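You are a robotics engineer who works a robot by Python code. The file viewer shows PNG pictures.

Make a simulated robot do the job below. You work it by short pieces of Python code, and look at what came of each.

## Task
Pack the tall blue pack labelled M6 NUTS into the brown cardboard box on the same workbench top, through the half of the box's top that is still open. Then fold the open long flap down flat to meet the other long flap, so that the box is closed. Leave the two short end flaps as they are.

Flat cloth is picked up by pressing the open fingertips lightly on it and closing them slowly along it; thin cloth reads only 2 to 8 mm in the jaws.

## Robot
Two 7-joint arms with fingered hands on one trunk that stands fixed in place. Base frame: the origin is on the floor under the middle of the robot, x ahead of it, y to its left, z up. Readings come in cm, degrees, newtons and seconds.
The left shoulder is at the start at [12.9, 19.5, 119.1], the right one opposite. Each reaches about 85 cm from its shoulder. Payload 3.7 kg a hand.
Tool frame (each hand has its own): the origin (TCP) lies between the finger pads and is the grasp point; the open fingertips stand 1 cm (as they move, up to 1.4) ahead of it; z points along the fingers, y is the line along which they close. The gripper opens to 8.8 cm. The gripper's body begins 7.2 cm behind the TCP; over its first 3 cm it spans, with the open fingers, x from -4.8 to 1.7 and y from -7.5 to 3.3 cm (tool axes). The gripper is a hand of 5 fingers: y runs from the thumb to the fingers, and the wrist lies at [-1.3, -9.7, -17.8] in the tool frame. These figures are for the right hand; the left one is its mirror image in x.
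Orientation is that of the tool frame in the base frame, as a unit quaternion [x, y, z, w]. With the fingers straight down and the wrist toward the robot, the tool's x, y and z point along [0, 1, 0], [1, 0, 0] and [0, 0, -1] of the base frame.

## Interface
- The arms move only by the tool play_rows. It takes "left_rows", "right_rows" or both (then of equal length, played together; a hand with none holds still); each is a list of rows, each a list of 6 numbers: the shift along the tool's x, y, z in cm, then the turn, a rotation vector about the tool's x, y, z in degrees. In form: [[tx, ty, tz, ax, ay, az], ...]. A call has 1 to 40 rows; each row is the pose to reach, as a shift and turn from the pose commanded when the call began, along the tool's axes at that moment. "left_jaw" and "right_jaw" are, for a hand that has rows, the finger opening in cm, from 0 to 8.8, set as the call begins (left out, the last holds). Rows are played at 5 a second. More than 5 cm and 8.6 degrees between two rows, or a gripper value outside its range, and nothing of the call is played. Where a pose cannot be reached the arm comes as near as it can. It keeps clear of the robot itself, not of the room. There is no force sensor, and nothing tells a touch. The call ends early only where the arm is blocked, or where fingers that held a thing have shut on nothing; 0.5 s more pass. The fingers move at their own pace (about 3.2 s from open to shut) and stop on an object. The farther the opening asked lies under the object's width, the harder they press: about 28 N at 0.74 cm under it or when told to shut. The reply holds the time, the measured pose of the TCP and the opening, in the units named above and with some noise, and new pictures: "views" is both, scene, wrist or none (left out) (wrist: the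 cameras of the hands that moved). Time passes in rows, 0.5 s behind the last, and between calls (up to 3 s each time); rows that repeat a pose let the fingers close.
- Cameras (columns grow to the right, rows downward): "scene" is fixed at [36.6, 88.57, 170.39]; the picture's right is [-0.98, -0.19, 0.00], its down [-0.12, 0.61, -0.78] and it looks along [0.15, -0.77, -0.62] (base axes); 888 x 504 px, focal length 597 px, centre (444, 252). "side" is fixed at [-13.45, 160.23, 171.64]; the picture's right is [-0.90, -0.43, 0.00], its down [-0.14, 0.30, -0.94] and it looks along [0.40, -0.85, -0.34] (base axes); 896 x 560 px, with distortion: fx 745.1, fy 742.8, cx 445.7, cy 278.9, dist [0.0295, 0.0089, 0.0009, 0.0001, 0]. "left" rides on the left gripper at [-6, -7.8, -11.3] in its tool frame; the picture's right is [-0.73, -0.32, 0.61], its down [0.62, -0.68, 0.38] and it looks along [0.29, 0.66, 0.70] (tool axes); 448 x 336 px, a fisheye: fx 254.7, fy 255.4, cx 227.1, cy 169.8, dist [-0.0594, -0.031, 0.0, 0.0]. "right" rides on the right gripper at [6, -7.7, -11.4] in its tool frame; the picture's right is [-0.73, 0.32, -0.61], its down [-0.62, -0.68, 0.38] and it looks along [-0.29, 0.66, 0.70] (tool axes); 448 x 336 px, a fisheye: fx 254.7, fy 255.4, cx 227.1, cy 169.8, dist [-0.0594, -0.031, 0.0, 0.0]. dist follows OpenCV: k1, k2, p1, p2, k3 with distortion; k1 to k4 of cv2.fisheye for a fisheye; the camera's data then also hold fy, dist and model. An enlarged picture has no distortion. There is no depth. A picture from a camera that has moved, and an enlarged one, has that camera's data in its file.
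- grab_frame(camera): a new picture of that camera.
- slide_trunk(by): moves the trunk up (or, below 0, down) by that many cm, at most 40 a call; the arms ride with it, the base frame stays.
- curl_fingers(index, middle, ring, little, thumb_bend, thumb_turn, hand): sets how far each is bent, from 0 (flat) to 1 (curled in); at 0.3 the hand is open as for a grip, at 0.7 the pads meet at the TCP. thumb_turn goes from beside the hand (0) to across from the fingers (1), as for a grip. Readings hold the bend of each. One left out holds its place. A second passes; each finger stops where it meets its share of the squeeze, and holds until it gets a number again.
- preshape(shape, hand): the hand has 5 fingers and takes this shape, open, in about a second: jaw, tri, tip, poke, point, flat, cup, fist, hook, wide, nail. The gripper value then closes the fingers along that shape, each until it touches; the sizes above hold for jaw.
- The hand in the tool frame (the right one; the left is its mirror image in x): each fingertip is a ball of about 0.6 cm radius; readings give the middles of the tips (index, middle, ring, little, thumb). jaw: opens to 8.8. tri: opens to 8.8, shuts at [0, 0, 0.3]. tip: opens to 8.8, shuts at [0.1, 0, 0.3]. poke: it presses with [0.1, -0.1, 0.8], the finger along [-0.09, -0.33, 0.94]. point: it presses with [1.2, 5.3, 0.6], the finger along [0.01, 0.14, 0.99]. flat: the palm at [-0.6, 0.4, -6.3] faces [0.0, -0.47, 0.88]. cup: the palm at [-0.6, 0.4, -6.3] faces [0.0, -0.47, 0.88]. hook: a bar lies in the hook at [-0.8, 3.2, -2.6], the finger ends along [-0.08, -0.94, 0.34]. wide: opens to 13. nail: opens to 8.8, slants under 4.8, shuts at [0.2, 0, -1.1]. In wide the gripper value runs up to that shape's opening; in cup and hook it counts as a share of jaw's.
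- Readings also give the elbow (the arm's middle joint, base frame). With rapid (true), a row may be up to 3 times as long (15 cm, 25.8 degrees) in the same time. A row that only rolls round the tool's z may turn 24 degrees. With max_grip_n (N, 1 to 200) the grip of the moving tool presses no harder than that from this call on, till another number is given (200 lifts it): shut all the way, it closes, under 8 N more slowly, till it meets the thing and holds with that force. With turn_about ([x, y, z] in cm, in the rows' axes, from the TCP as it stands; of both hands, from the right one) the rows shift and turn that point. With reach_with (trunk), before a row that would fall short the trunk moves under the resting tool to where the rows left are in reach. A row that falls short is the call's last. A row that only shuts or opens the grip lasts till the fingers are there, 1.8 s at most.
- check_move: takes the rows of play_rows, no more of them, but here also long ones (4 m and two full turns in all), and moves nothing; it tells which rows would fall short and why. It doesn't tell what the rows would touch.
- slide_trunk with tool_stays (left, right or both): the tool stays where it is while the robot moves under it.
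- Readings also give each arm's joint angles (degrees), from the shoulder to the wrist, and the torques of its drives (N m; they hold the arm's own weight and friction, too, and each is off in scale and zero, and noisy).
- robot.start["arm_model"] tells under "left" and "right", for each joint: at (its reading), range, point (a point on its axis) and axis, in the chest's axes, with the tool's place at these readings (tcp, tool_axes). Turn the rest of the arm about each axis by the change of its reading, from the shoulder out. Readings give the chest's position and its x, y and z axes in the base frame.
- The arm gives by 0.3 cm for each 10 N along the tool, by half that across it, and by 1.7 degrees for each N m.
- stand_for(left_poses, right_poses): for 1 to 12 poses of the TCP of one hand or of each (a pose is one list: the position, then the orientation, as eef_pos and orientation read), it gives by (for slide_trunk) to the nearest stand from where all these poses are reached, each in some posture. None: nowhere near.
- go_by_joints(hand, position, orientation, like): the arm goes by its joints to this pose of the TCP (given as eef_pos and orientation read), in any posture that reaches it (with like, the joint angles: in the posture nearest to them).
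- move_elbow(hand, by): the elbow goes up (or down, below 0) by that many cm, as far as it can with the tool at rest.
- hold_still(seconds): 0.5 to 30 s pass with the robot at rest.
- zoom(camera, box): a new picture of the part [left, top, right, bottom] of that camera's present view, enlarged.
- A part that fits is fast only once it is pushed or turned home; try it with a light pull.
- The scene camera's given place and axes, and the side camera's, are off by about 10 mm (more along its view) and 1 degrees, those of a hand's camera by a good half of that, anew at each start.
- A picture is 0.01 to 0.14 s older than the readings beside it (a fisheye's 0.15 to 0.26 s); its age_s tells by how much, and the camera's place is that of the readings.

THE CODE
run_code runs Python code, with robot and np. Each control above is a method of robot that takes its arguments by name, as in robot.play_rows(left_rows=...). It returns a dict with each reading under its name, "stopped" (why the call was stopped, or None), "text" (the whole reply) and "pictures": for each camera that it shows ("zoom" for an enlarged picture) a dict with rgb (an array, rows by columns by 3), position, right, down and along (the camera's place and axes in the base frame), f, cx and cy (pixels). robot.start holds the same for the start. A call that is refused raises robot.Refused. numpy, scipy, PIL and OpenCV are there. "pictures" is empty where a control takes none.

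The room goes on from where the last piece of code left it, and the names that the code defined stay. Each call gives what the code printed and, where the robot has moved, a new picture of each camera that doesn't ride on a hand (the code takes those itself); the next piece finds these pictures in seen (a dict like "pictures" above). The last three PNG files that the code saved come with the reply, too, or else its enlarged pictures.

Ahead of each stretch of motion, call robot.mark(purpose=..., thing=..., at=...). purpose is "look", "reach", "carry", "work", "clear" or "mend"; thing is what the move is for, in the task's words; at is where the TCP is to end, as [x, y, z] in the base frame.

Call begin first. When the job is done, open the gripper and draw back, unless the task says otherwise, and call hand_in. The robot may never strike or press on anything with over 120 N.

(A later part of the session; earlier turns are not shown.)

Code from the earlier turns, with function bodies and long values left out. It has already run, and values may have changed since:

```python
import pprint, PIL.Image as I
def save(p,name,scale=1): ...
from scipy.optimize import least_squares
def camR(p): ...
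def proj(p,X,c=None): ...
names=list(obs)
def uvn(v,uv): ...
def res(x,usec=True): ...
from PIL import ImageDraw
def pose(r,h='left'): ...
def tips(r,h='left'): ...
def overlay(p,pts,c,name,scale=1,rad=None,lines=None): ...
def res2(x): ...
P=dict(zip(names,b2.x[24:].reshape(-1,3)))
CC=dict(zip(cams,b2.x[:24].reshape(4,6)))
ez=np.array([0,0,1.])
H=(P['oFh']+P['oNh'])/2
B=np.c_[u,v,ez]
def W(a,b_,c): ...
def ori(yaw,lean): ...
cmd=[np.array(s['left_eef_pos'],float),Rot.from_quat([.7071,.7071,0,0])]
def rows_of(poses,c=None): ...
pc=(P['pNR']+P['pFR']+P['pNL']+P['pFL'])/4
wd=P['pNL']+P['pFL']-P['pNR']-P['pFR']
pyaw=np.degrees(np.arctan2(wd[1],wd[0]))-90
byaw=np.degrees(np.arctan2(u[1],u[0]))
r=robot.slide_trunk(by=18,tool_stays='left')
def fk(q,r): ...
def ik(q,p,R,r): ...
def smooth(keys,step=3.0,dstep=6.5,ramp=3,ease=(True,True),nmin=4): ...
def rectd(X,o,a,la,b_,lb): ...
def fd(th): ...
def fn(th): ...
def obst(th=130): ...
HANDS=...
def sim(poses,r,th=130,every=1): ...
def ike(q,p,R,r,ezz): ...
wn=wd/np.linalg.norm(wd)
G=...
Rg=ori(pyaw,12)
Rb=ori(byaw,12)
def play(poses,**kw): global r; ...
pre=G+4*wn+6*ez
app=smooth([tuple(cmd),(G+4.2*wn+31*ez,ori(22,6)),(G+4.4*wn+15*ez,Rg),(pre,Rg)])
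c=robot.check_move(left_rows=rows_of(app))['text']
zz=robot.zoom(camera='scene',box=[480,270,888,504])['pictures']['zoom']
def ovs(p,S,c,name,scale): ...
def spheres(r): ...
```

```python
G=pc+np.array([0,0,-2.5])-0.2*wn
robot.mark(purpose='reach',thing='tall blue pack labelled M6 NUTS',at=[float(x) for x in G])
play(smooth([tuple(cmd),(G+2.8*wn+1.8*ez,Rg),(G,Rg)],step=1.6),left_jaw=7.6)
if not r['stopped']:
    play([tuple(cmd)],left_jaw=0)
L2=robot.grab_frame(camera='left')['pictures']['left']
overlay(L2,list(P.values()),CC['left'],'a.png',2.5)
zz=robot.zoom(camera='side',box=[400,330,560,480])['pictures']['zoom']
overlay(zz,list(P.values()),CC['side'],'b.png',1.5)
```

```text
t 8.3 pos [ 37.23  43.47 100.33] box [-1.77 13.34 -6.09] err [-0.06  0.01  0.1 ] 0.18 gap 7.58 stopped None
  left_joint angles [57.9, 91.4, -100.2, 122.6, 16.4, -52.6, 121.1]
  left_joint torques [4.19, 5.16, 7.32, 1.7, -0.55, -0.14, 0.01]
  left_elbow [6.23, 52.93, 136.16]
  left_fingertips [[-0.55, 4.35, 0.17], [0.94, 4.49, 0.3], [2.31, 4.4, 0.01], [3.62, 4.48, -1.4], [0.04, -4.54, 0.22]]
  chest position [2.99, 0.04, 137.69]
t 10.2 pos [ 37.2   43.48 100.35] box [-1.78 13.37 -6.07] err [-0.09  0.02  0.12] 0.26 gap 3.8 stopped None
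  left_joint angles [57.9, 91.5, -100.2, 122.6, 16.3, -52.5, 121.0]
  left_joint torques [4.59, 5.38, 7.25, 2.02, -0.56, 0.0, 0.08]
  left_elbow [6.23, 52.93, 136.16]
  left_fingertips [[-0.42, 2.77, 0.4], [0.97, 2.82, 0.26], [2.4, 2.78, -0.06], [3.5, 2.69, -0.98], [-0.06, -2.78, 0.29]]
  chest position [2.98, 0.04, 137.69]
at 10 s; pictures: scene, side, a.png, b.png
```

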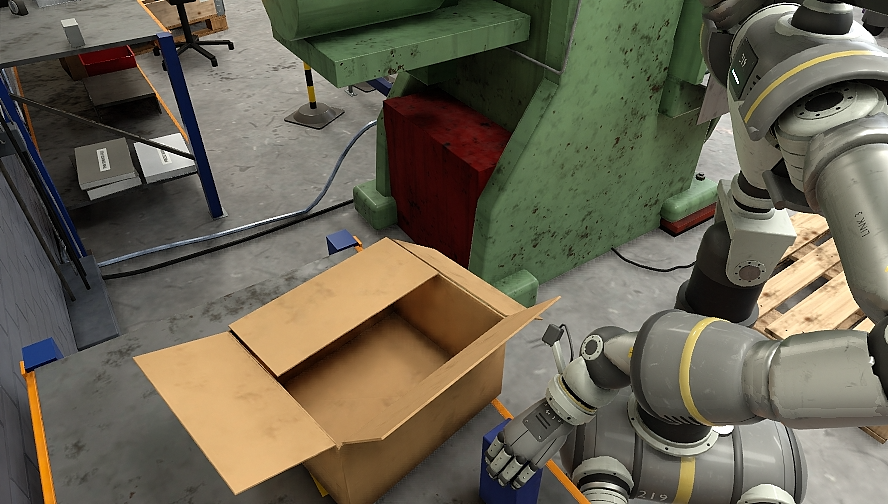

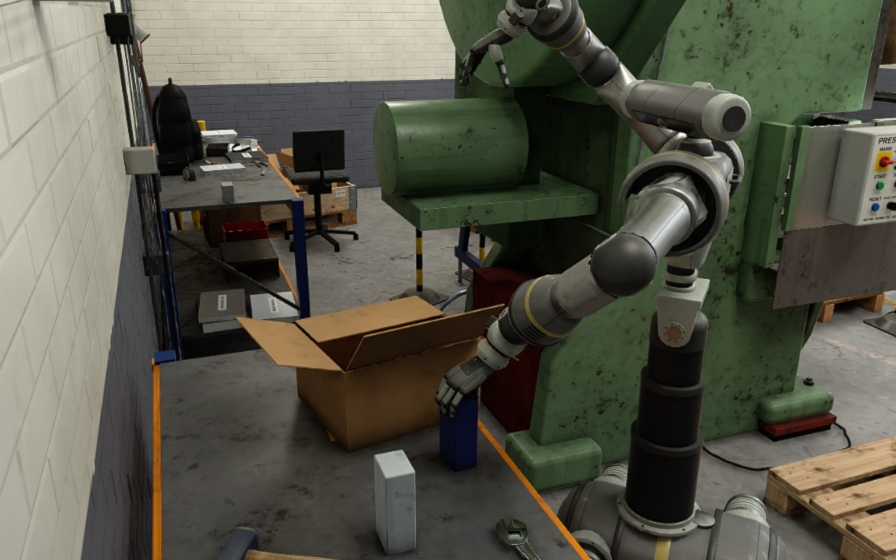

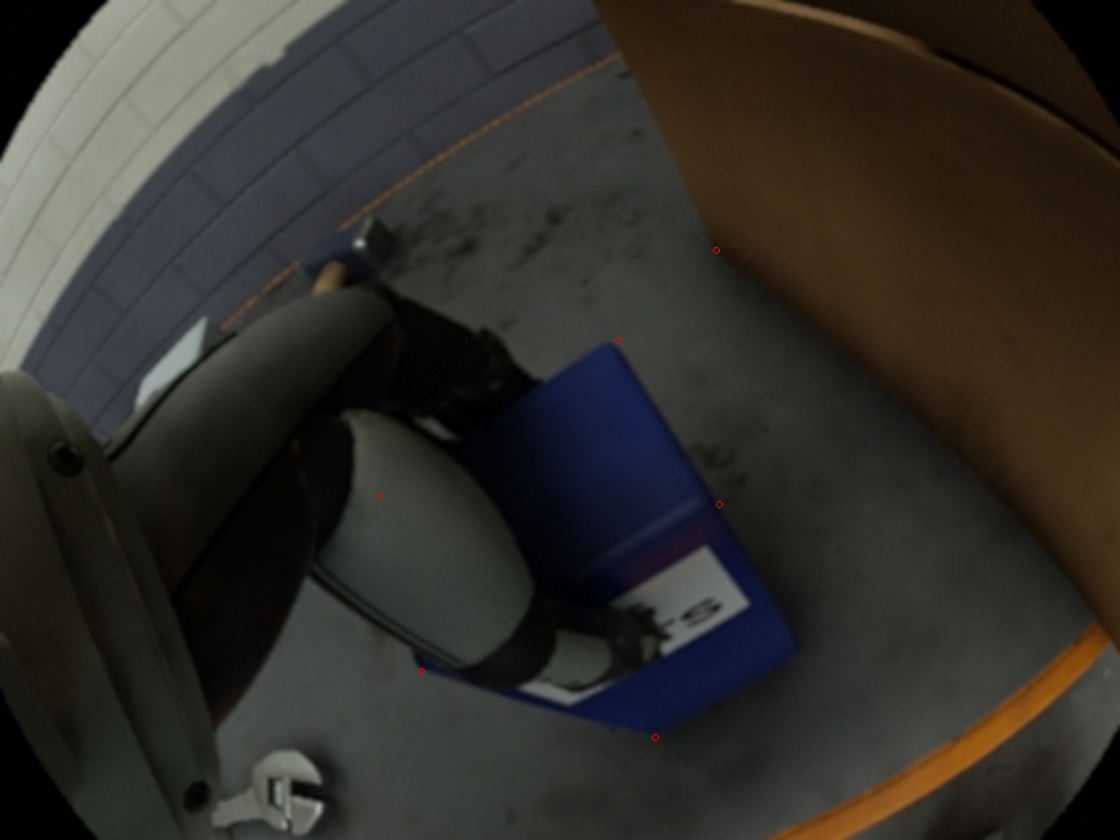

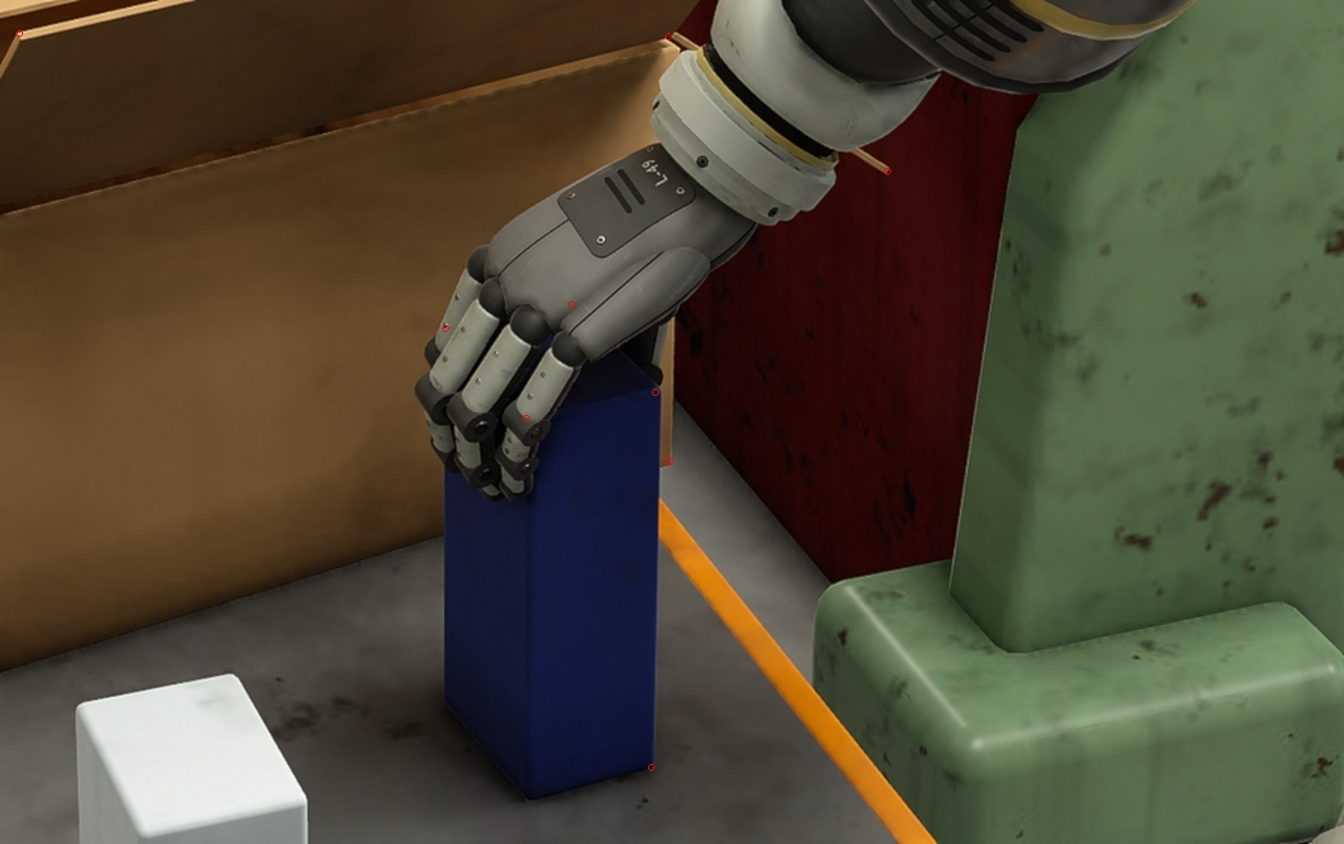

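```python
wy=np.array([wn[1],-wn[0],0]); wn[2]=0
loc=np.array([Rg.inv().apply(pc+a*wy+b_*wn-c_*ez-G) for a in(-2.4,2.4) for b_ in np.linspace(-3.5,3.5,8) for c_ in np.linspace(0,14.8,15)])
over=W(-2,-8.5,13)
car=smooth([(G,Rg),(G+0.3*wn+1.0*ez,Rg),(G+3*wn+3.5*ez,Rg),(G+3.2*wn+20*ez,Rg),(G+2.8*wn+33*ez,Rg),(W(-2,-1,26.5),Rb),(W(-2,-8.5,20),Rb),(over,Rb)],step=2.8)
O=obst()
cl=[round(float(min(rectd(X,*o) for X in p+R.apply(loc) for o in O.values())),1) for p,R in car];print(cl)
sim(car,r,every=2)
c=robot.check_move(left_rows=rows_of(car))['text'];print(c)
if c.startswith('every') and min(cl)>2:
    robot.mark(purpose='carry',thing='tall blue pack labelled M6 NUTS',at=[float(x) for x in W(-2,-8.5,-5.8)])
    play(car)
    L3=robot.grab_frame(camera='left')['pictures']['left']
    p,R=pose(r); PK=np.array([Rg.inv().apply(P[n]-G) for n in('pNR','pFR','pNL','pFL')]+[Rg.inv().apply(P[n]-14.7*ez-G) for n in('pNR','pFR','pNL','pFL')])
    overlay(L3,list(p+R.apply(PK))+[P[n] for n in names if n[0]!='p'],CC['left'],'a.png',2.5)
    zz=robot.zoom(camera='scene',box=[260,100,700,450])['pictures']['zoom']
    overlay(zz,p+R.apply(PK),CC['scene'],'b.png',1.7)
```

```text
[9.7, 9.5, 9.4, 8.0, 6.4, 4.7, 4.2, 4.1, 4.2, 4.1, 4.0, 3.8, 3.1, 3.4, 3.9, 4.0, 3.9, 4.9, 6.5, 7.6, 8.0, 7.5, 5.6, 3.7, 3.0, 2.8]
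0 [-1.72 13.46 -5.76] [  58.   92. -100.  123.   17.  -53.  121.] [  6.  53. 136.] [(1.4, 'cam', 'flap'), (6.0, 'flange', 'flap'), (7.0, 'wrist', 'flap')]
2 [-1.46 15.56 -2.77] [ 59.  99. -98. 127.  21. -51. 115.] [  3.  53. 138.] [(2.2, 'cam', 'flap'), (7.1, 'flange', 'flap'), (7.6, 'palm', 'flap')]
4 [-1.36 16.29  2.72] [ 62. 105. -91. 132.  32. -53. 106.] [ -0.  52. 140.] [(5.4, 'cam', 'flap'), (7.1, 'palm', 'flap'), (8.4, 'flange', 'flap')]
6 [-1.35 16.39  8.27] [ 64. 110. -83. 135.  44. -57.  97.] [ -3.  52. 142.] [(6.2, 'index', 'flap'), (7.9, 'thumb', 'flap'), (8.8, 'palm', 'flap')]
8 [-1.35 16.39 13.83] [ 67. 113. -74. 136.  56. -62.  89.] [ -4.  51. 142.] [(6.7, 'index', 'flap'), (8.3, 'thumb', 'flap'), (11.0, 'little', 'flap')]
10 [-1.36 16.29 19.38] [ 70. 113. -64. 135.  67. -70.  82.] [ -4.  51. 143.] [(10.3, 'index', 'flap'), (11.4, 'thumb', 'flap'), (13.9, 'little', 'flap')]
12 [-1.43 14.69 24.54] [ 71. 107. -53. 132.  73. -81.  81.] [ -2.  52. 142.] [(14.2, 'index', 'flap'), (14.8, 'thumb', 'flap'), (16.9, 'little', 'flap')]
14 [-1.62  9.65 26.58] [ 71.  93. -46. 128.  70. -95.  86.] [  6.  53. 140.] [(15.4, 'index', 'flap'), (15.5, 'thumb', 'flap'), (16.9, 'little', 'flap')]
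16 [-1.81  4.11 26.45] [  71.   78.  -45.  124.   62. -105.   90.] [ 14.  52. 137.] [(15.9, 'thumb', 'flap'), (16.2, 'index', 'flap'), (16.2, 'little', 'flap')]
18 [-1.96 -1.3  25.24] [  73.   67.  -48.  119.   55. -110.   93.] [ 20.  49. 135.] [(16.2, 'little', 'flap'), (17.1, 'thumb', 'flap'), (17.5, 'index', 'flap')]
20 [-2.   -5.83 22.14] [  71.   60.  -52.  114.   49. -109.   95.] [ 23.  47. 134.] [(15.8, 'little', 'flap'), (17.8, 'fore14', 'flap'), (18.0, 'fore20', 'flap')]
22 [-2.   -8.11 17.14] [  67.   58.  -56.  112.   44. -104.   98.] [ 24.  46. 132.] [(13.8, 'fore14', 'flap'), (14.1, 'little', 'flap'), (14.4, 'fore20', 'flap')]
24 [-2.   -8.5  13.46] [  63.   58.  -58.  111.   41. -100.  100.] [ 24.  46. 130.] [(11.2, 'fore14', 'flap'), (12.0, 'little', 'flap'), (12.1, 'fore10', 'flap')]
25 [-2.  -8.5 13. ] [ 63.  58. -58. 111.  41. -99. 100.] [ 23.  46. 130.] [(10.8, 'fore14', 'flap'), (11.7, 'fore10', 'flap'), (11.7, 'little', 'flap')]
every row is in reach
left fingertips at the last pose, as now bent (base frame): [[57.1, 32.9, 119.2], [55.9, 33.7, 119.0], [54.7, 34.5, 119.0], [53.6, 35.2, 119.8], [53.6, 28.5, 119.3]]
t 16.1 pos [ 55.05  30.8  119.46] box [-2.1  -8.52 13.04] err [-0.04 -0.1   0.04] 0.17 gap 3.53 stopped None
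  left_joint angles [66.2, 58.5, -61.8, 111.3, 42.3, -98.4, 101.6]
  left_joint torques [15.66, 2.97, 12.54, 2.01, -1.55, 0.12, 0.07]
  left_elbow [23.52, 46.21, 131.15]
  left_fingertips [[-0.55, 2.65, 0.31], [0.97, 2.73, 0.3], [2.31, 2.68, 0.05], [3.6, 2.6, -1.01], [0.03, -2.97, 0.29]]
  chest position [3.03, 0.07, 137.66]
at 16 s; pictures: scene, side, a.png, b.png
```

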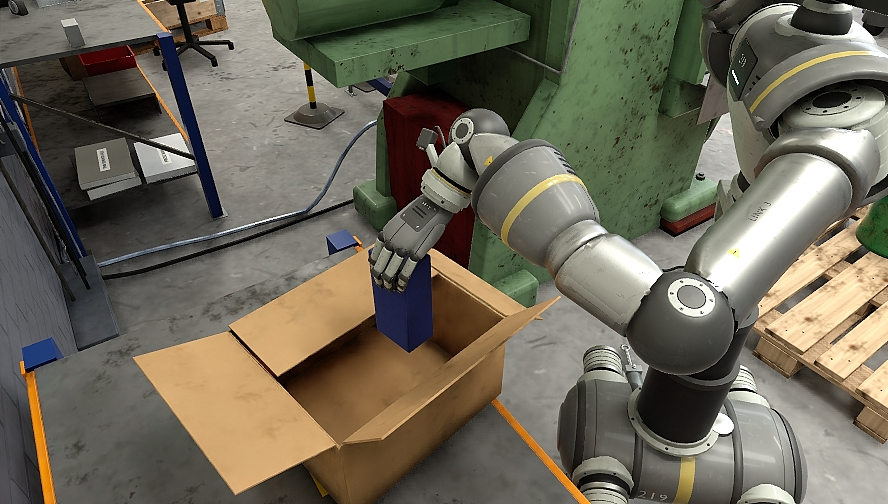

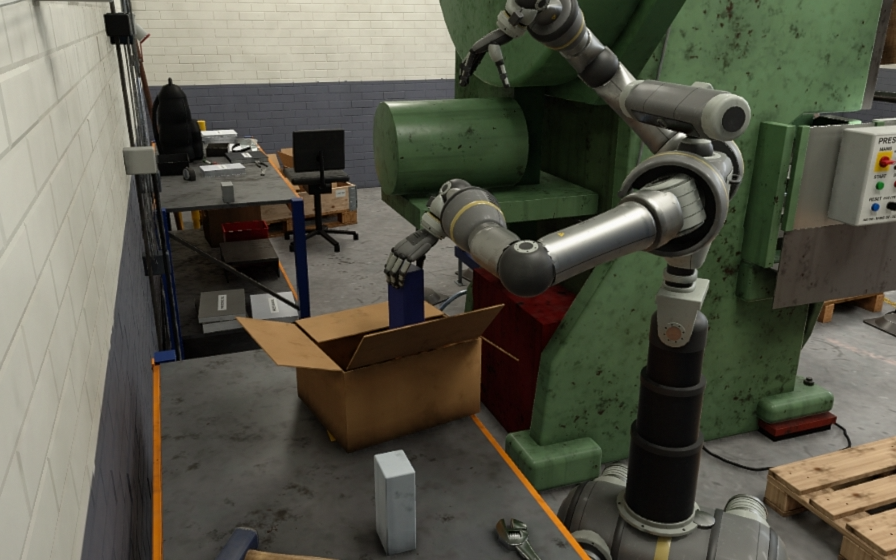

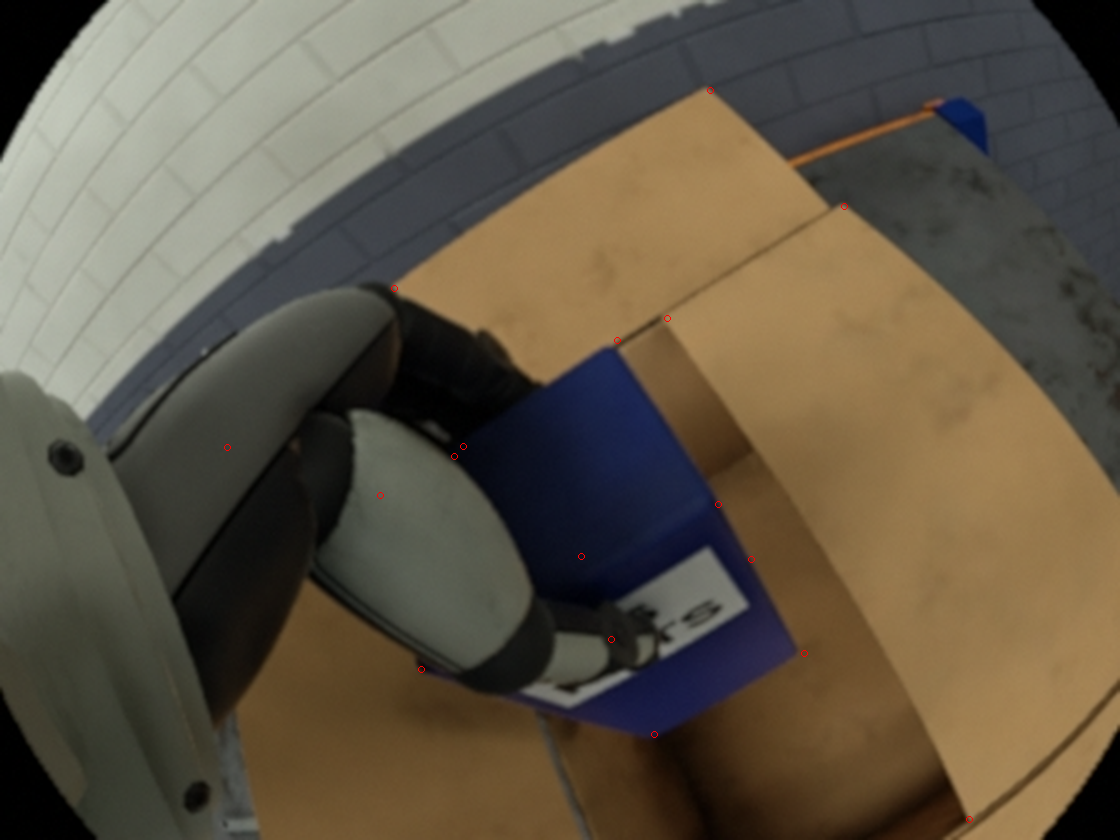

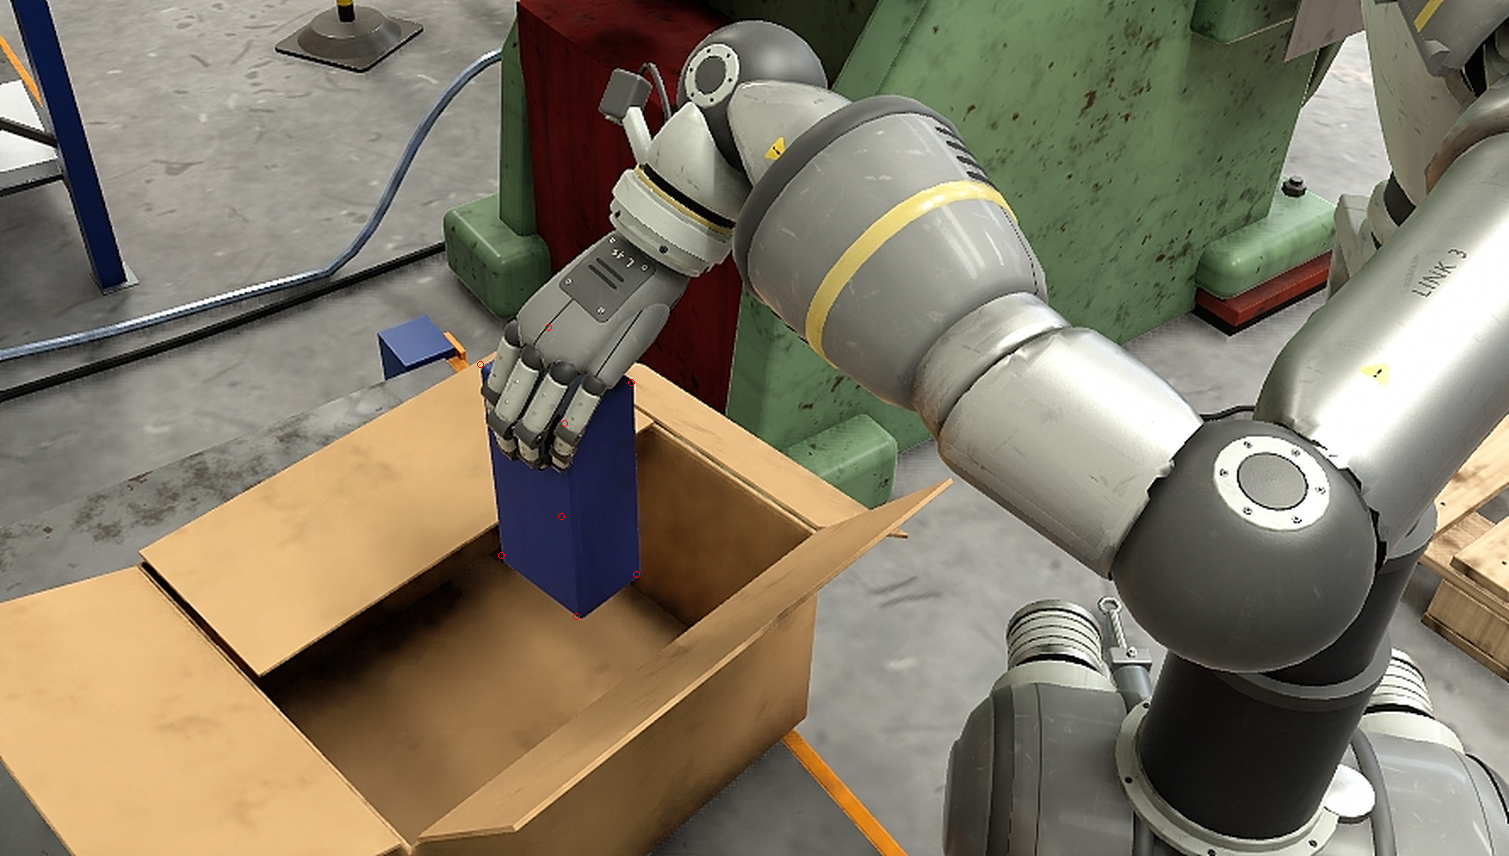

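```python
put=W(-2,-8.8,-5.9)
dn=smooth([tuple(cmd),(put,Rb)],step=2.4,ramp=4)
for e_ in (141,144,147):
    q=ike(r['left_joint angles'],*cmd,r,e_);print(e_)
    sim(dn,{**r,'left_joint angles':q},every=20)
```

```text
141
0 [-2.  -8.5 12.7] [ 103.   60. -108.  112.   54.  -83.  115.] [ 24.  47. 141.] [(11.6, 'little', 'flap'), (12.9, 'index', 'shut'), (13.1, 'thumb', 'shut')]
11 [-2.  -8.8 -5.9] [  83.   52. -116.  100.   37.  -68.  130.] [ 27.  44. 134.] [(1.3, 'fore10', 'flap'), (2.2, 'fore14', 'flap'), (2.6, 'palm', 'flap')]
144
0 [-2.  -8.5 12.7] [ 113.   58. -121.  112.   57.  -78.  119.] [ 24.  46. 144.] [(11.6, 'little', 'flap'), (12.9, 'index', 'shut'), (13.1, 'thumb', 'shut')]
11 [-2.  -8.8 -5.9] [  90.   49. -127.  100.   39.  -64.  136.] [ 29.  43. 136.] [(2.4, 'fore10', 'flap'), (2.6, 'palm', 'flap'), (2.6, 'palm', 'wall')]
147
0 [-2.  -8.5 12.7] [ 121.   54. -133.  112.   60.  -73.  122.] [ 24.  45. 147.] [(11.6, 'little', 'flap'), (12.9, 'index', 'shut'), (13.1, 'thumb', 'shut')]
11 [-2.  -8.8 -5.9] [  96.   46. -136.  100.   41.  -60.  141.] [ 30.  42. 138.] [(2.6, 'palm', 'flap'), (2.6, 'palm', 'wall'), (3.2, 'flange', 'flap')]
at 16 s; pictures: none, as the robot has not moved
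```

```python
robot.mark(purpose='carry',thing='tall blue pack labelled M6 NUTS',at=[float(x) for x in put])
r=robot.move_elbow(hand='left',by=15); print(r['stopped'],r['left_elbow'],r['left_eef_pos'],r['left_joint angles'],r['left_finger_gap'],r['left_joint torques'])
sim(dn,r,every=20)
c=robot.check_move(left_rows=rows_of(dn))['text'];print(c)
if r['left_elbow'][2]>143.5 and c.startswith('every') and np.linalg.norm(pose(r)[0]-cmd[0])<.4:
    play(dn)
    L4=robot.grab_frame(camera='left')['pictures']['left']
    p,R=pose(r)
    overlay(L4,list(p+R.apply(PK))+[P[n] for n in names if n[0]!='p'],CC['left'],'a.png',2.5,lines=[(W(15.3,-.4,-18),W(15.3,-27,-18)),(W(15.3,-.4,-18),W(-15.3,-.4,-18))])
    zz=robot.zoom(camera='scene',box=[260,180,660,450])['pictures']['zoom']
    overlay(zz,p+R.apply(PK),CC['scene'],'b.png',1.7)
```

```text
None [24.25, 45.52, 146.0] [55.01, 30.78, 119.45] [118.3, 55.9, -128.2, 111.4, 59.7, -75.0, 120.3] 3.52 [15.53, -3.99, 12.29, -2.26, -1.39, -0.17, 0.06]
0 [-2.  -8.5 12.7] [ 118.   56. -128.  112.   59.  -75.  121.] [ 24.  46. 146.] [(11.6, 'little', 'flap'), (12.9, 'index', 'shut'), (13.1, 'thumb', 'shut')]
11 [-2.  -8.8 -5.9] [  94.   47. -133.  100.   40.  -62.  139.] [ 29.  43. 137.] [(2.6, 'palm', 'flap'), (2.6, 'palm', 'wall'), (3.0, 'fore10', 'flap')]
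every row is in reach
left fingertips at the last pose, as now bent (base frame): [[57.4, 32.5, 100.5], [56.2, 33.4, 100.2], [55.1, 34.2, 100.2], [53.8, 35.0, 101.0], [53.6, 28.3, 100.4]]
t 20.9 pos [ 55.4   30.72 100.66] box [-1.97 -8.85 -5.76] err [ 0.06 -0.01  0.14] 0.18 gap 3.54 stopped None
  left_joint angles [87.4, 50.9, -122.2, 99.8, 38.5, -65.8, 133.1]
  left_joint torques [15.36, -0.41, 9.42, -0.25, -0.96, -0.09, 0.03]
  left_elbow [27.73, 43.85, 135.23]
  left_fingertips [[-0.52, 2.77, 0.33], [0.87, 2.71, 0.29], [2.31, 2.7, 0.0], [3.62, 2.6, -1.06], [-0.14, -2.89, 0.25]]
  chest position [2.99, 0.06, 137.73]
at 21 s; pictures: scene, side, a.png, b.png
```

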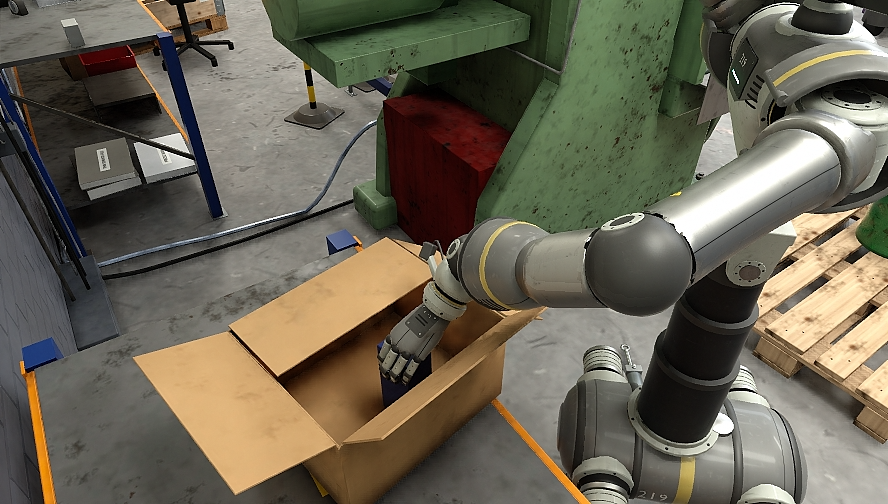

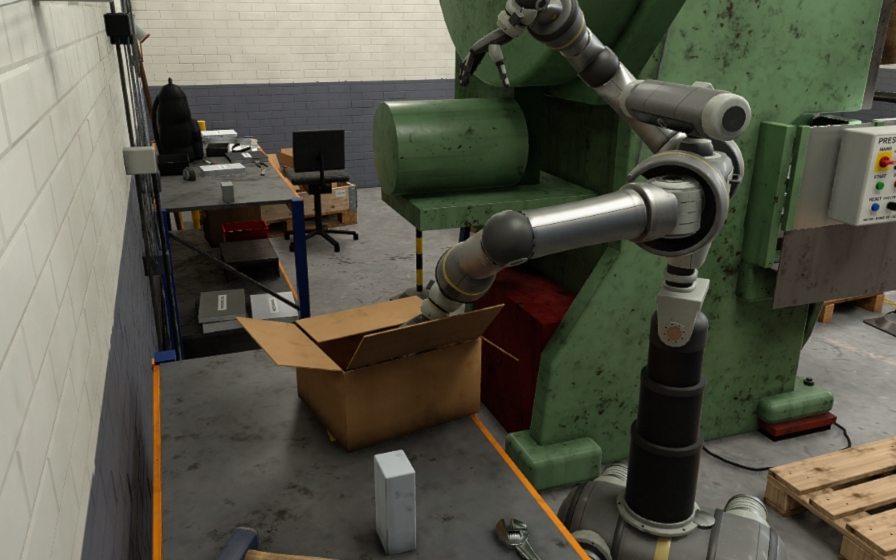

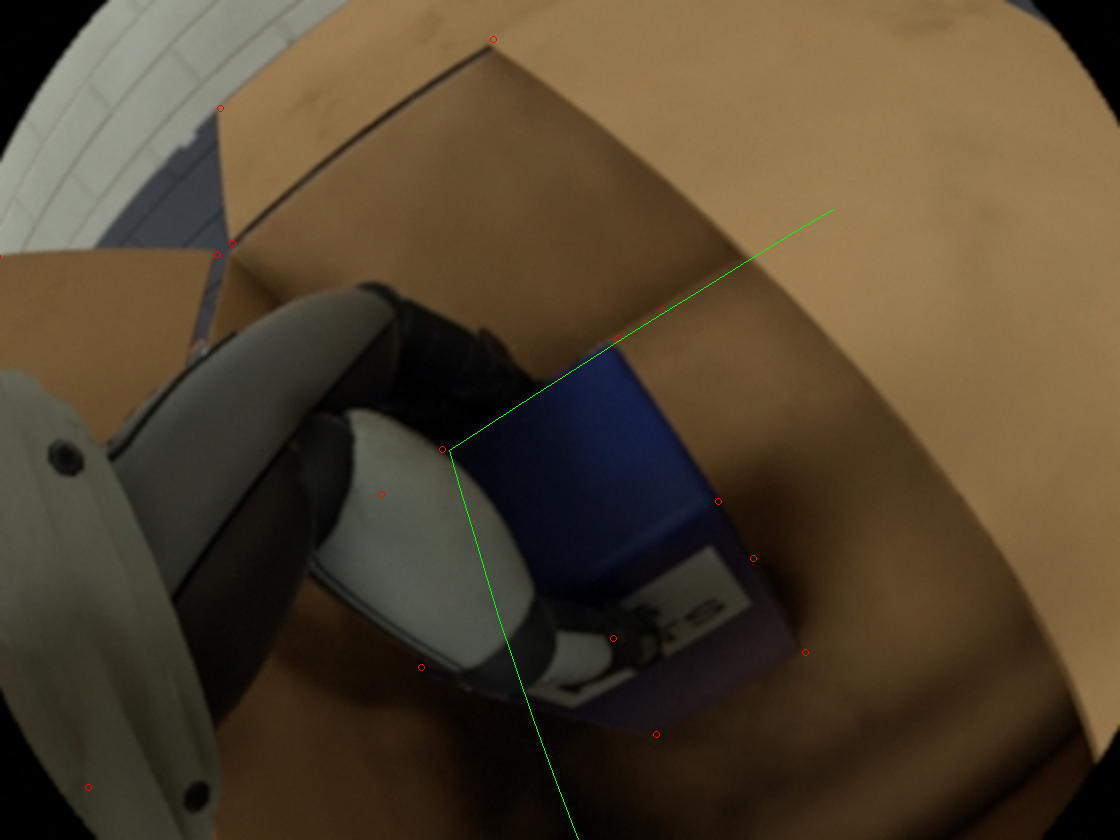

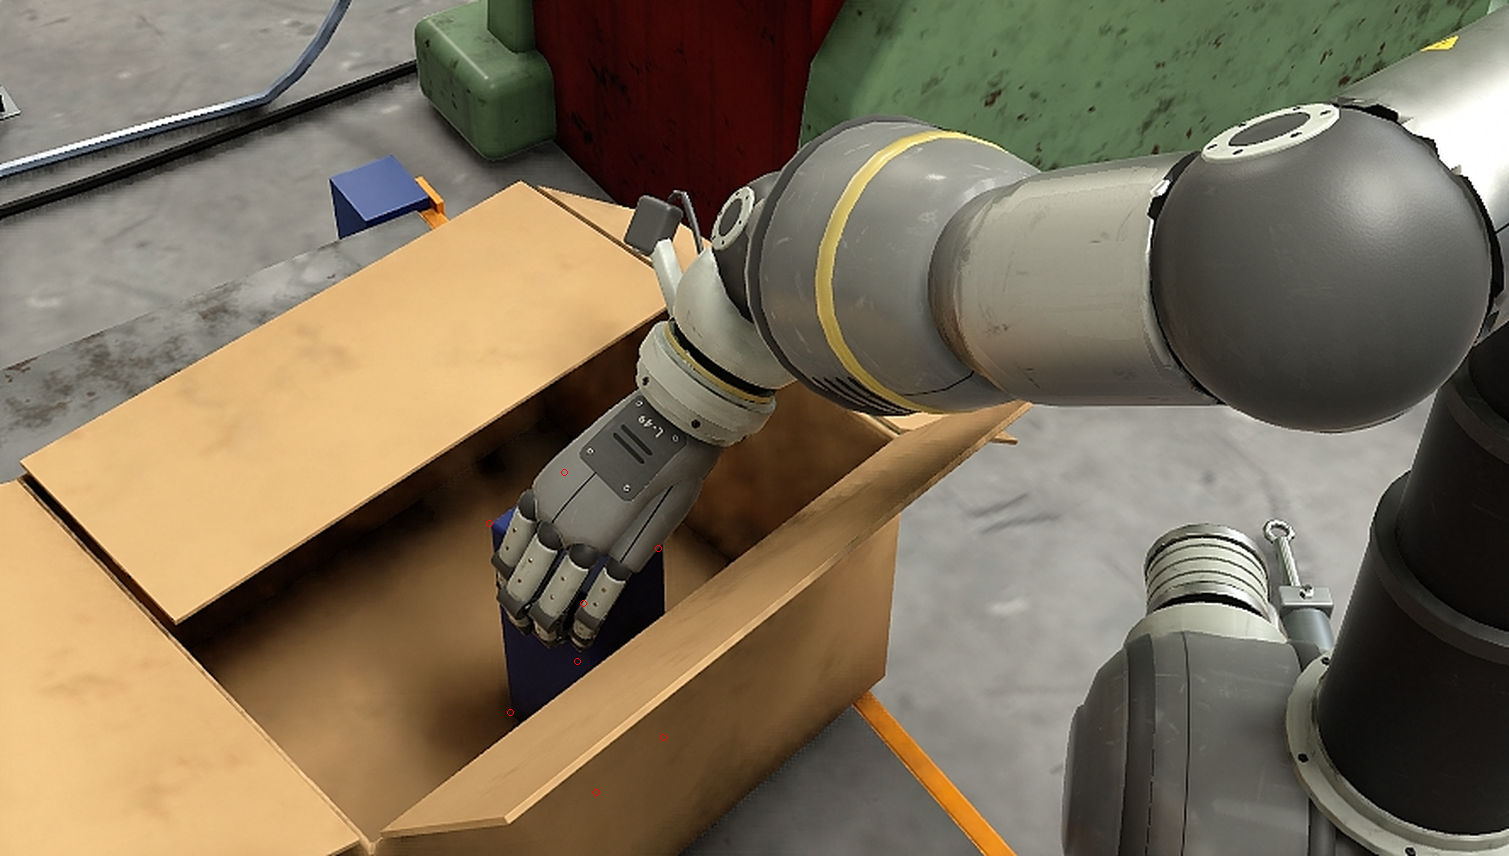

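```python
robot.mark(purpose='clear',thing='tall blue pack labelled M6 NUTS',at=[float(x) for x in put])
play([tuple(cmd)],left_jaw=7.6)
L5=robot.grab_frame(camera='left')['pictures']['left']
overlay(L5,list(p+R.apply(PK)),CC['left'],'a.png',2.5)
FT=np.array(r['left_fingertips'])
def foldpose(th,lean,yaw,rad=11.0,off=0.0,uu=0.):
    R=ori(yaw,lean);t=R.apply(FT);n=fn(th)
    return (W(uu,0,0)+rad*fd(th)+(0.6+0.2+off-(t@n).min())*n,R)
def leanof(th): return float(np.interp(th,[0,20,100,130],[10,15,45,47]))
for yaw in (byaw,42):
    st=foldpose(130,47,yaw,off=1.2)
    rnd=smooth([tuple(cmd),(W(-2,-8.8,1),Rb),(W(-1.5,-6,9),ori(byaw,16)),(W(-.5,4,16.5),ori((yaw+byaw)/2,30)),(W(0,13,15),ori(yaw,43)),(W(0,12.5,9),ori(yaw,47)),st],step=2.8)
    ths=np.linspace(130,0,14)
    fo=[foldpose(t,leanof(t),yaw) for t in ths]
    print('yaw',yaw,len(rnd));sim(rnd+fo,r,th=[130]*len(rnd)+list(ths),every=2)
    print(robot.check_move(left_rows=rows_of(rnd+fo))['text'])
```

```text
t 22.7 pos [ 55.38  30.67 100.65] box [-2.02 -8.86 -5.77] err [ 0.04 -0.06  0.13] 0.17 gap 7.81 stopped None
  left_joint angles [87.2, 50.8, -122.2, 99.7, 38.5, -65.8, 133.1]
  left_joint torques [14.06, 0.19, 8.03, 0.18, -0.61, -0.15, 0.02]
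  left_elbow [27.79, 43.81, 134.97]
  left_fingertips [[-0.47, 4.42, 0.39], [0.94, 4.36, 0.37], [2.24, 4.46, 0.01], [3.5, 4.47, -1.4], [0.08, -4.56, 0.28]]
  chest position [2.99, 0.04, 137.72]
yaw 55.46755836569736 19
0 [-2.   -8.8  -5.44] [  88.   51. -122.  100.   38.  -66.  133.] [ 28.  44. 135.] [(2.2, 'fore10', 'flap'), (2.8, 'palm', 'flap'), (2.8, 'palm', 'wall')]
2 [-1.97 -8.65 -1.73] [  92.   54. -121.  104.   41.  -69.  130.] [ 27.  45. 137.] [(4.1, 'little', 'wall'), (4.2, 'little', 'flap'), (4.7, 'fore10', 'flap')]
4 [-1.82 -7.78  3.76] [  99.   59. -120.  110.   45.  -72.  126.] [ 25.  47. 139.] [(5.2, 'little', 'flap'), (5.2, 'little', 'wall'), (6.5, 'index', 'shut')]
6 [-1.46 -5.31  8.68] [ 105.   67. -119.  117.   46.  -74.  122.] [ 20.  49. 140.] [(6.3, 'little', 'flap'), (8.3, 'palm', 'flap'), (8.6, 'little', 'wall')]
8 [-1.03 -1.31 12.51] [ 110.   79. -117.  124.   46.  -73.  118.] [ 14.  52. 140.] [(5.4, 'little', 'flap'), (7.5, 'palm', 'flap'), (8.3, 'thumb', 'flap')]
10 [-0.59  3.49 15.25] [ 113.   93. -115.  131.   46.  -69.  112.] [  6.  53. 137.] [(4.0, 'little', 'flap'), (6.4, 'thumb', 'flap'), (6.9, 'index', 'flap')]
12 [-0.22  8.95 15.67] [ 114.  109. -113.  134.   46.  -60.  104.] [ -2.  52. 133.] [(4.5, 'thumb', 'flap'), (4.8, 'index', 'flap'), (5.3, 'little', 'flap')]
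14 [-0.   12.76 12.3 ] [ 113.  121. -119.  133.   42.  -44.  100.] [ -8.  49. 131.] [(3.5, 'index', 'flap'), (3.7, 'thumb', 'flap'), (7.1, 'little', 'flap')]
16 [-0.   10.49  7.91] [ 119.  119. -134.  130.   29.  -40.  110.] [ -6.  50. 129.] [(1.7, 'index', 'flap'), (2.2, 'thumb', 'flap'), (5.7, 'palm', 'flap')]
18 [-0.    9.    6.81] [ 124.  117. -140.  129.   24.  -40.  114.] [ -5.  50. 128.] [(1.3, 'index', 'flap'), (1.8, 'thumb', 'flap'), (4.0, 'palm', 'flap')]
20 [-0.    6.68  8.85] [ 126.  112. -141.  130.   26.  -45.  117.] [ -2.  51. 130.] [(0.1, 'index', 'flap'), (0.6, 'thumb', 'flap'), (3.8, 'palm', 'flap')]
22 [-0.    3.3  10.59] [ 131.  103. -144.  129.   27.  -50.  123.] [  2.  52. 132.] [(0.2, 'index', 'flap'), (0.7, 'thumb', 'flap'), (4.6, 'little', 'flap')]
24 [-0.   -0.53 11.08] [ 133.   86. -148.  126.   32.  -55.  131.] [ 10.  53. 139.] [(0.2, 'index', 'flap'), (0.6, 'thumb', 'flap'), (4.3, 'little', 'flap')]
26 [ 0.   -4.31 10.21] [ 128.   69. -148.  120.   39.  -57.  137.] [ 17.  50. 144.] [(0.2, 'index', 'flap'), (0.6, 'thumb', 'flap'), (3.9, 'little', 'flap')]
28 [ 0.   -7.58  8.08] [ 123.   57. -146.  113.   46.  -57.  137.] [ 23.  46. 146.] [(0.3, 'index', 'flap'), (0.5, 'thumb', 'flap'), (3.2, 'little', 'flap')]
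30 [-0.   -9.92  4.92] [ 117.   47. -145.  105.   53.  -57.  135.] [ 28.  43. 146.] [(0.3, 'index', 'flap'), (0.4, 'thumb', 'flap'), (2.4, 'little', 'flap')]
32 [  0.   -11.     1.33] [ 111.   41. -145.   98.   56.  -57.  133.] [ 30.  40. 145.] [(0.5, 'index', 'flap'), (0.5, 'thumb', 'flap'), (1.6, 'little', 'flap')]
every row is in reach
left fingertips at the last pose, as now bent (base frame): [[61.2, 34.4, 107.7], [60.1, 35.2, 107.4], [59.0, 36.1, 107.5], [57.7, 36.9, 108.6], [55.8, 27.3, 107.6]]
yaw 42 19
0 [-2.   -8.8  -5.44] [  88.   51. -122.  100.   38.  -66.  133.] [ 28.  44. 135.] [(2.2, 'fore10', 'flap'), (2.8, 'palm', 'flap'), (2.8, 'palm', 'wall')]
2 [-1.97 -8.65 -1.73] [  92.   54. -121.  104.   41.  -69.  130.] [ 27.  45. 137.] [(4.1, 'little', 'wall'), (4.2, 'little', 'flap'), (4.7, 'fore10', 'flap')]
4 [-1.82 -7.78  3.76] [  99.   59. -120.  110.   45.  -72.  126.] [ 25.  47. 139.] [(5.2, 'little', 'flap'), (5.2, 'little', 'wall'), (6.5, 'index', 'shut')]
6 [-1.46 -5.31  8.68] [ 105.   67. -119.  117.   46.  -73.  122.] [ 20.  49. 140.] [(6.3, 'little', 'flap'), (8.3, 'palm', 'flap'), (8.6, 'little', 'wall')]
8 [-1.03 -1.31 12.51] [ 110.   80. -117.  124.   47.  -70.  114.] [ 13.  52. 139.] [(5.6, 'little', 'flap'), (7.5, 'palm', 'flap'), (8.1, 'thumb', 'flap')]
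10 [-0.59  3.49 15.25] [ 114.   95. -115.  129.   50.  -63.  103.] [  5.  53. 136.] [(4.2, 'little', 'flap'), (6.0, 'thumb', 'flap'), (7.3, 'index', 'flap')]
12 [-0.22  8.96 15.67] [ 114.  111. -112.  130.   58.  -52.   86.] [ -3.  52. 133.] [(4.7, 'little', 'flap'), (4.7, 'thumb', 'flap'), (4.9, 'index', 'flap')]
14 [-0.   12.76 12.3 ] [ 111.  121. -117.  126.   67.  -35.   71.] [ -8.  49. 131.] [(2.6, 'index', 'flap'), (4.8, 'thumb', 'flap'), (5.8, 'little', 'flap')]
16 [-0.   10.87  7.66] [ 116.  118. -130.  123.   56.  -27.   78.] [ -7.  50. 130.] [(1.3, 'index', 'flap'), (3.6, 'thumb', 'flap'), (5.5, 'little', 'flap')]
18 [0.   9.59 6.31] [ 120.  117. -136.  122.   51.  -27.   83.] [ -5.  50. 129.] [(1.2, 'index', 'flap'), (3.5, 'thumb', 'flap'), (4.4, 'palm', 'flap')]
20 [-0.    7.44  8.41] [ 124.  114. -136.  124.   49.  -32.   87.] [ -3.  51. 129.] [(0.0, 'index', 'flap'), (2.5, 'thumb', 'flap'), (4.2, 'palm', 'flap')]
22 [ 0.    4.28 10.42] [ 129.  108. -138.  124.   46.  -37.   94.] [ -0.  52. 131.] [(0.0, 'index', 'flap'), (2.8, 'thumb', 'flap'), (4.3, 'little', 'flap')]
24 [ 0.    0.46 11.25] [ 132.   94. -143.  123.   43.  -44.  104.] [  6.  53. 135.] [(0.1, 'index', 'flap'), (2.8, 'thumb', 'flap'), (4.1, 'little', 'flap')]
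26 [-0.   -3.55 10.65] [ 130.   78. -146.  119.   43.  -46.  115.] [ 13.  52. 141.] [(0.1, 'index', 'flap'), (2.5, 'thumb', 'flap'), (3.7, 'little', 'flap')]
28 [-0.   -7.16  8.58] [ 124.   63. -145.  113.   46.  -48.  120.] [ 20.  49. 145.] [(0.2, 'index', 'flap'), (1.9, 'thumb', 'flap'), (3.1, 'little', 'flap')]
30 [ 0.   -9.8   5.24] [ 117.   52. -144.  106.   49.  -49.  122.] [ 25.  45. 146.] [(0.2, 'index', 'flap'), (1.2, 'thumb', 'flap'), (2.4, 'little', 'flap')]
32 [  0.   -11.     1.33] [ 111.   46. -144.  100.   50.  -50.  122.] [ 29.  42. 144.] [(0.5, 'index', 'flap'), (0.5, 'thumb', 'flap'), (1.5, 'index', 'shut')]
every row is in reach
left fingertips at the last pose, as now bent (base frame): [[61.9, 33.6, 107.7], [61.0, 34.6, 107.4], [60.1, 35.8, 107.5], [59.0, 36.8, 108.6], [55.0, 28.0, 107.6]]
at 23 s; pictures: scene, side, a.png
```

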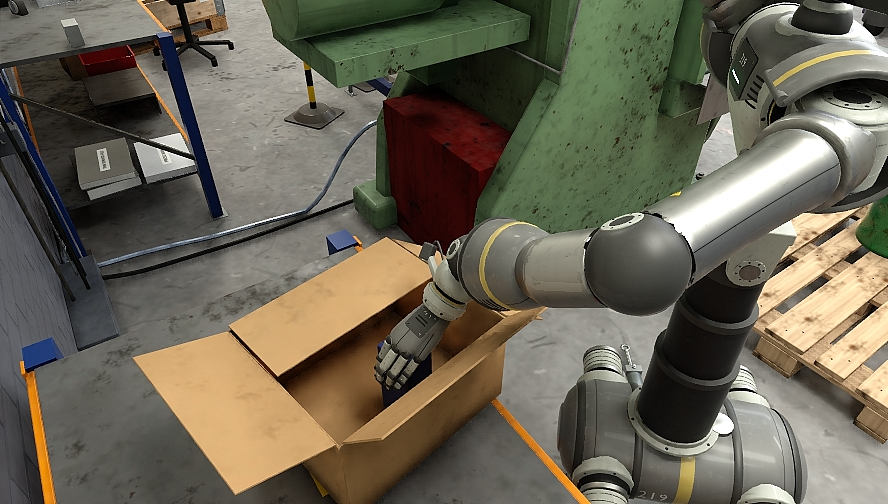

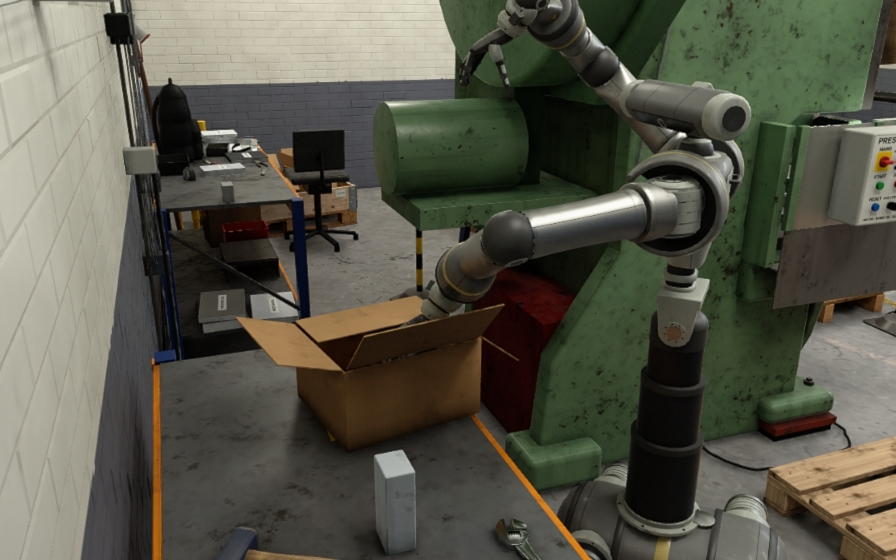

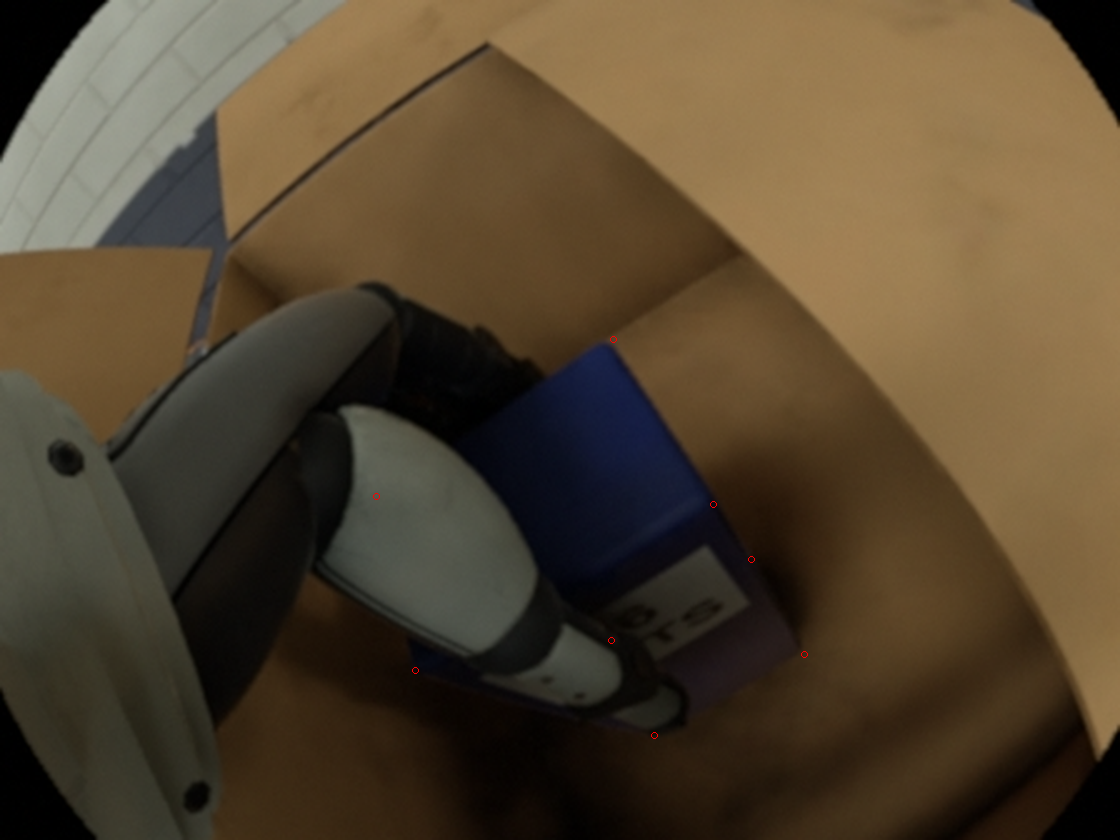

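```python
yaw=47;UU=-1.5
def leanof(th): return float(np.interp(th,[0,20,105,130],[10,15,50,53]))
st=foldpose(130,53,yaw,off=1.3,uu=UU,rad=10.8)
rnd=smooth([tuple(cmd),(W(-2,-8.8,1),Rb),(W(-2,-6,9),ori(byaw,16)),(W(UU,4,16.5),ori(51,32)),(W(UU,13,15),ori(yaw,47)),(W(UU,12.5,8.5),ori(yaw,53)),st],step=2.8)
sim(rnd,r,every=3)
c=robot.check_move(left_rows=rows_of(rnd))['text'];print(c)
if c.startswith('every'):
    robot.mark(purpose='reach',thing='open long flap',at=[float(x) for x in st[0]])
    play(rnd)
    L6=robot.grab_frame(camera='left')['pictures']['left'];save(L6,'a.png',2)
    zz=robot.zoom(camera='scene',box=[260,230,660,500])['pictures']['zoom']
    overlay(zz,[P[n] for n in names if n[0]!='p'],CC['scene'],'b.png',1.7)
```

```text
0 [-2.   -8.8  -5.43] [  88.   51. -122.  100.   38.  -66.  133.] [ 28.  44. 135.] [(2.2, 'fore10', 'flap'), (2.8, 'palm', 'flap'), (2.8, 'palm', 'wall')]
3 [-2.   -8.34  1.06] [  95.   56. -121.  107.   43.  -71.  128.] [ 26.  46. 138.] [(4.1, 'little', 'flap'), (4.1, 'little', 'wall'), (5.1, 'index', 'shut')]
6 [-1.94 -5.26  8.74] [ 105.   67. -119.  118.   46.  -74.  123.] [ 20.  49. 140.] [(6.3, 'little', 'flap'), (8.2, 'palm', 'flap'), (8.6, 'little', 'wall')]
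9 [-1.66  1.09 14.13] [ 112.   88. -116.  129.   46.  -68.  113.] [  9.  53. 138.] [(4.6, 'little', 'flap'), (7.3, 'thumb', 'flap'), (7.5, 'palm', 'flap')]
12 [-1.5   9.13 15.63] [ 113.  113. -113.  134.   52.  -51.   95.] [ -4.  51. 132.] [(4.6, 'thumb', 'flap'), (4.8, 'index', 'flap'), (4.8, 'little', 'flap')]
15 [-1.5  12.11  9.35] [ 114.  124. -127.  129.   49.  -27.   88.] [-10.  48. 129.] [(1.6, 'index', 'flap'), (3.5, 'thumb', 'flap'), (6.1, 'little', 'flap')]
18 [-1.5   9.35  6.26] [ 125.  123. -141.  126.   38.  -27.   94.] [ -7.  48. 126.] [(1.3, 'index', 'flap'), (3.0, 'thumb', 'flap'), (4.7, 'palm', 'flap')]
every row is in reach
left fingertips at the last pose, as now bent (base frame): [[44.1, 44.2, 113.0], [43.5, 44.8, 111.9], [42.7, 45.6, 110.9], [41.3, 46.8, 110.7], [37.8, 37.9, 112.6]]
t 27.0 pos [ 40.55  41.34 112.71] box [-1.64  9.4   6.29] err [-0.12 -0.09  0.03] 0.18 gap 7.78 stopped None
  left_joint angles [124.8, 123.2, -140.4, 126.0, 38.8, -26.9, 93.8]
  left_joint torques [0.71, -5.99, 8.11, 3.49, -0.4, 0.34, 0.03]
  left_elbow [-7.23, 48.28, 126.21]
  left_fingertips [[-0.47, 4.42, 0.39], [0.94, 4.36, 0.37], [2.24, 4.46, 0.01], [3.5, 4.47, -1.4], [0.08, -4.56, 0.28]]
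  chest position [2.98, 0.04, 137.65]
at 27 s; pictures: scene, side, a.png, b.png
```

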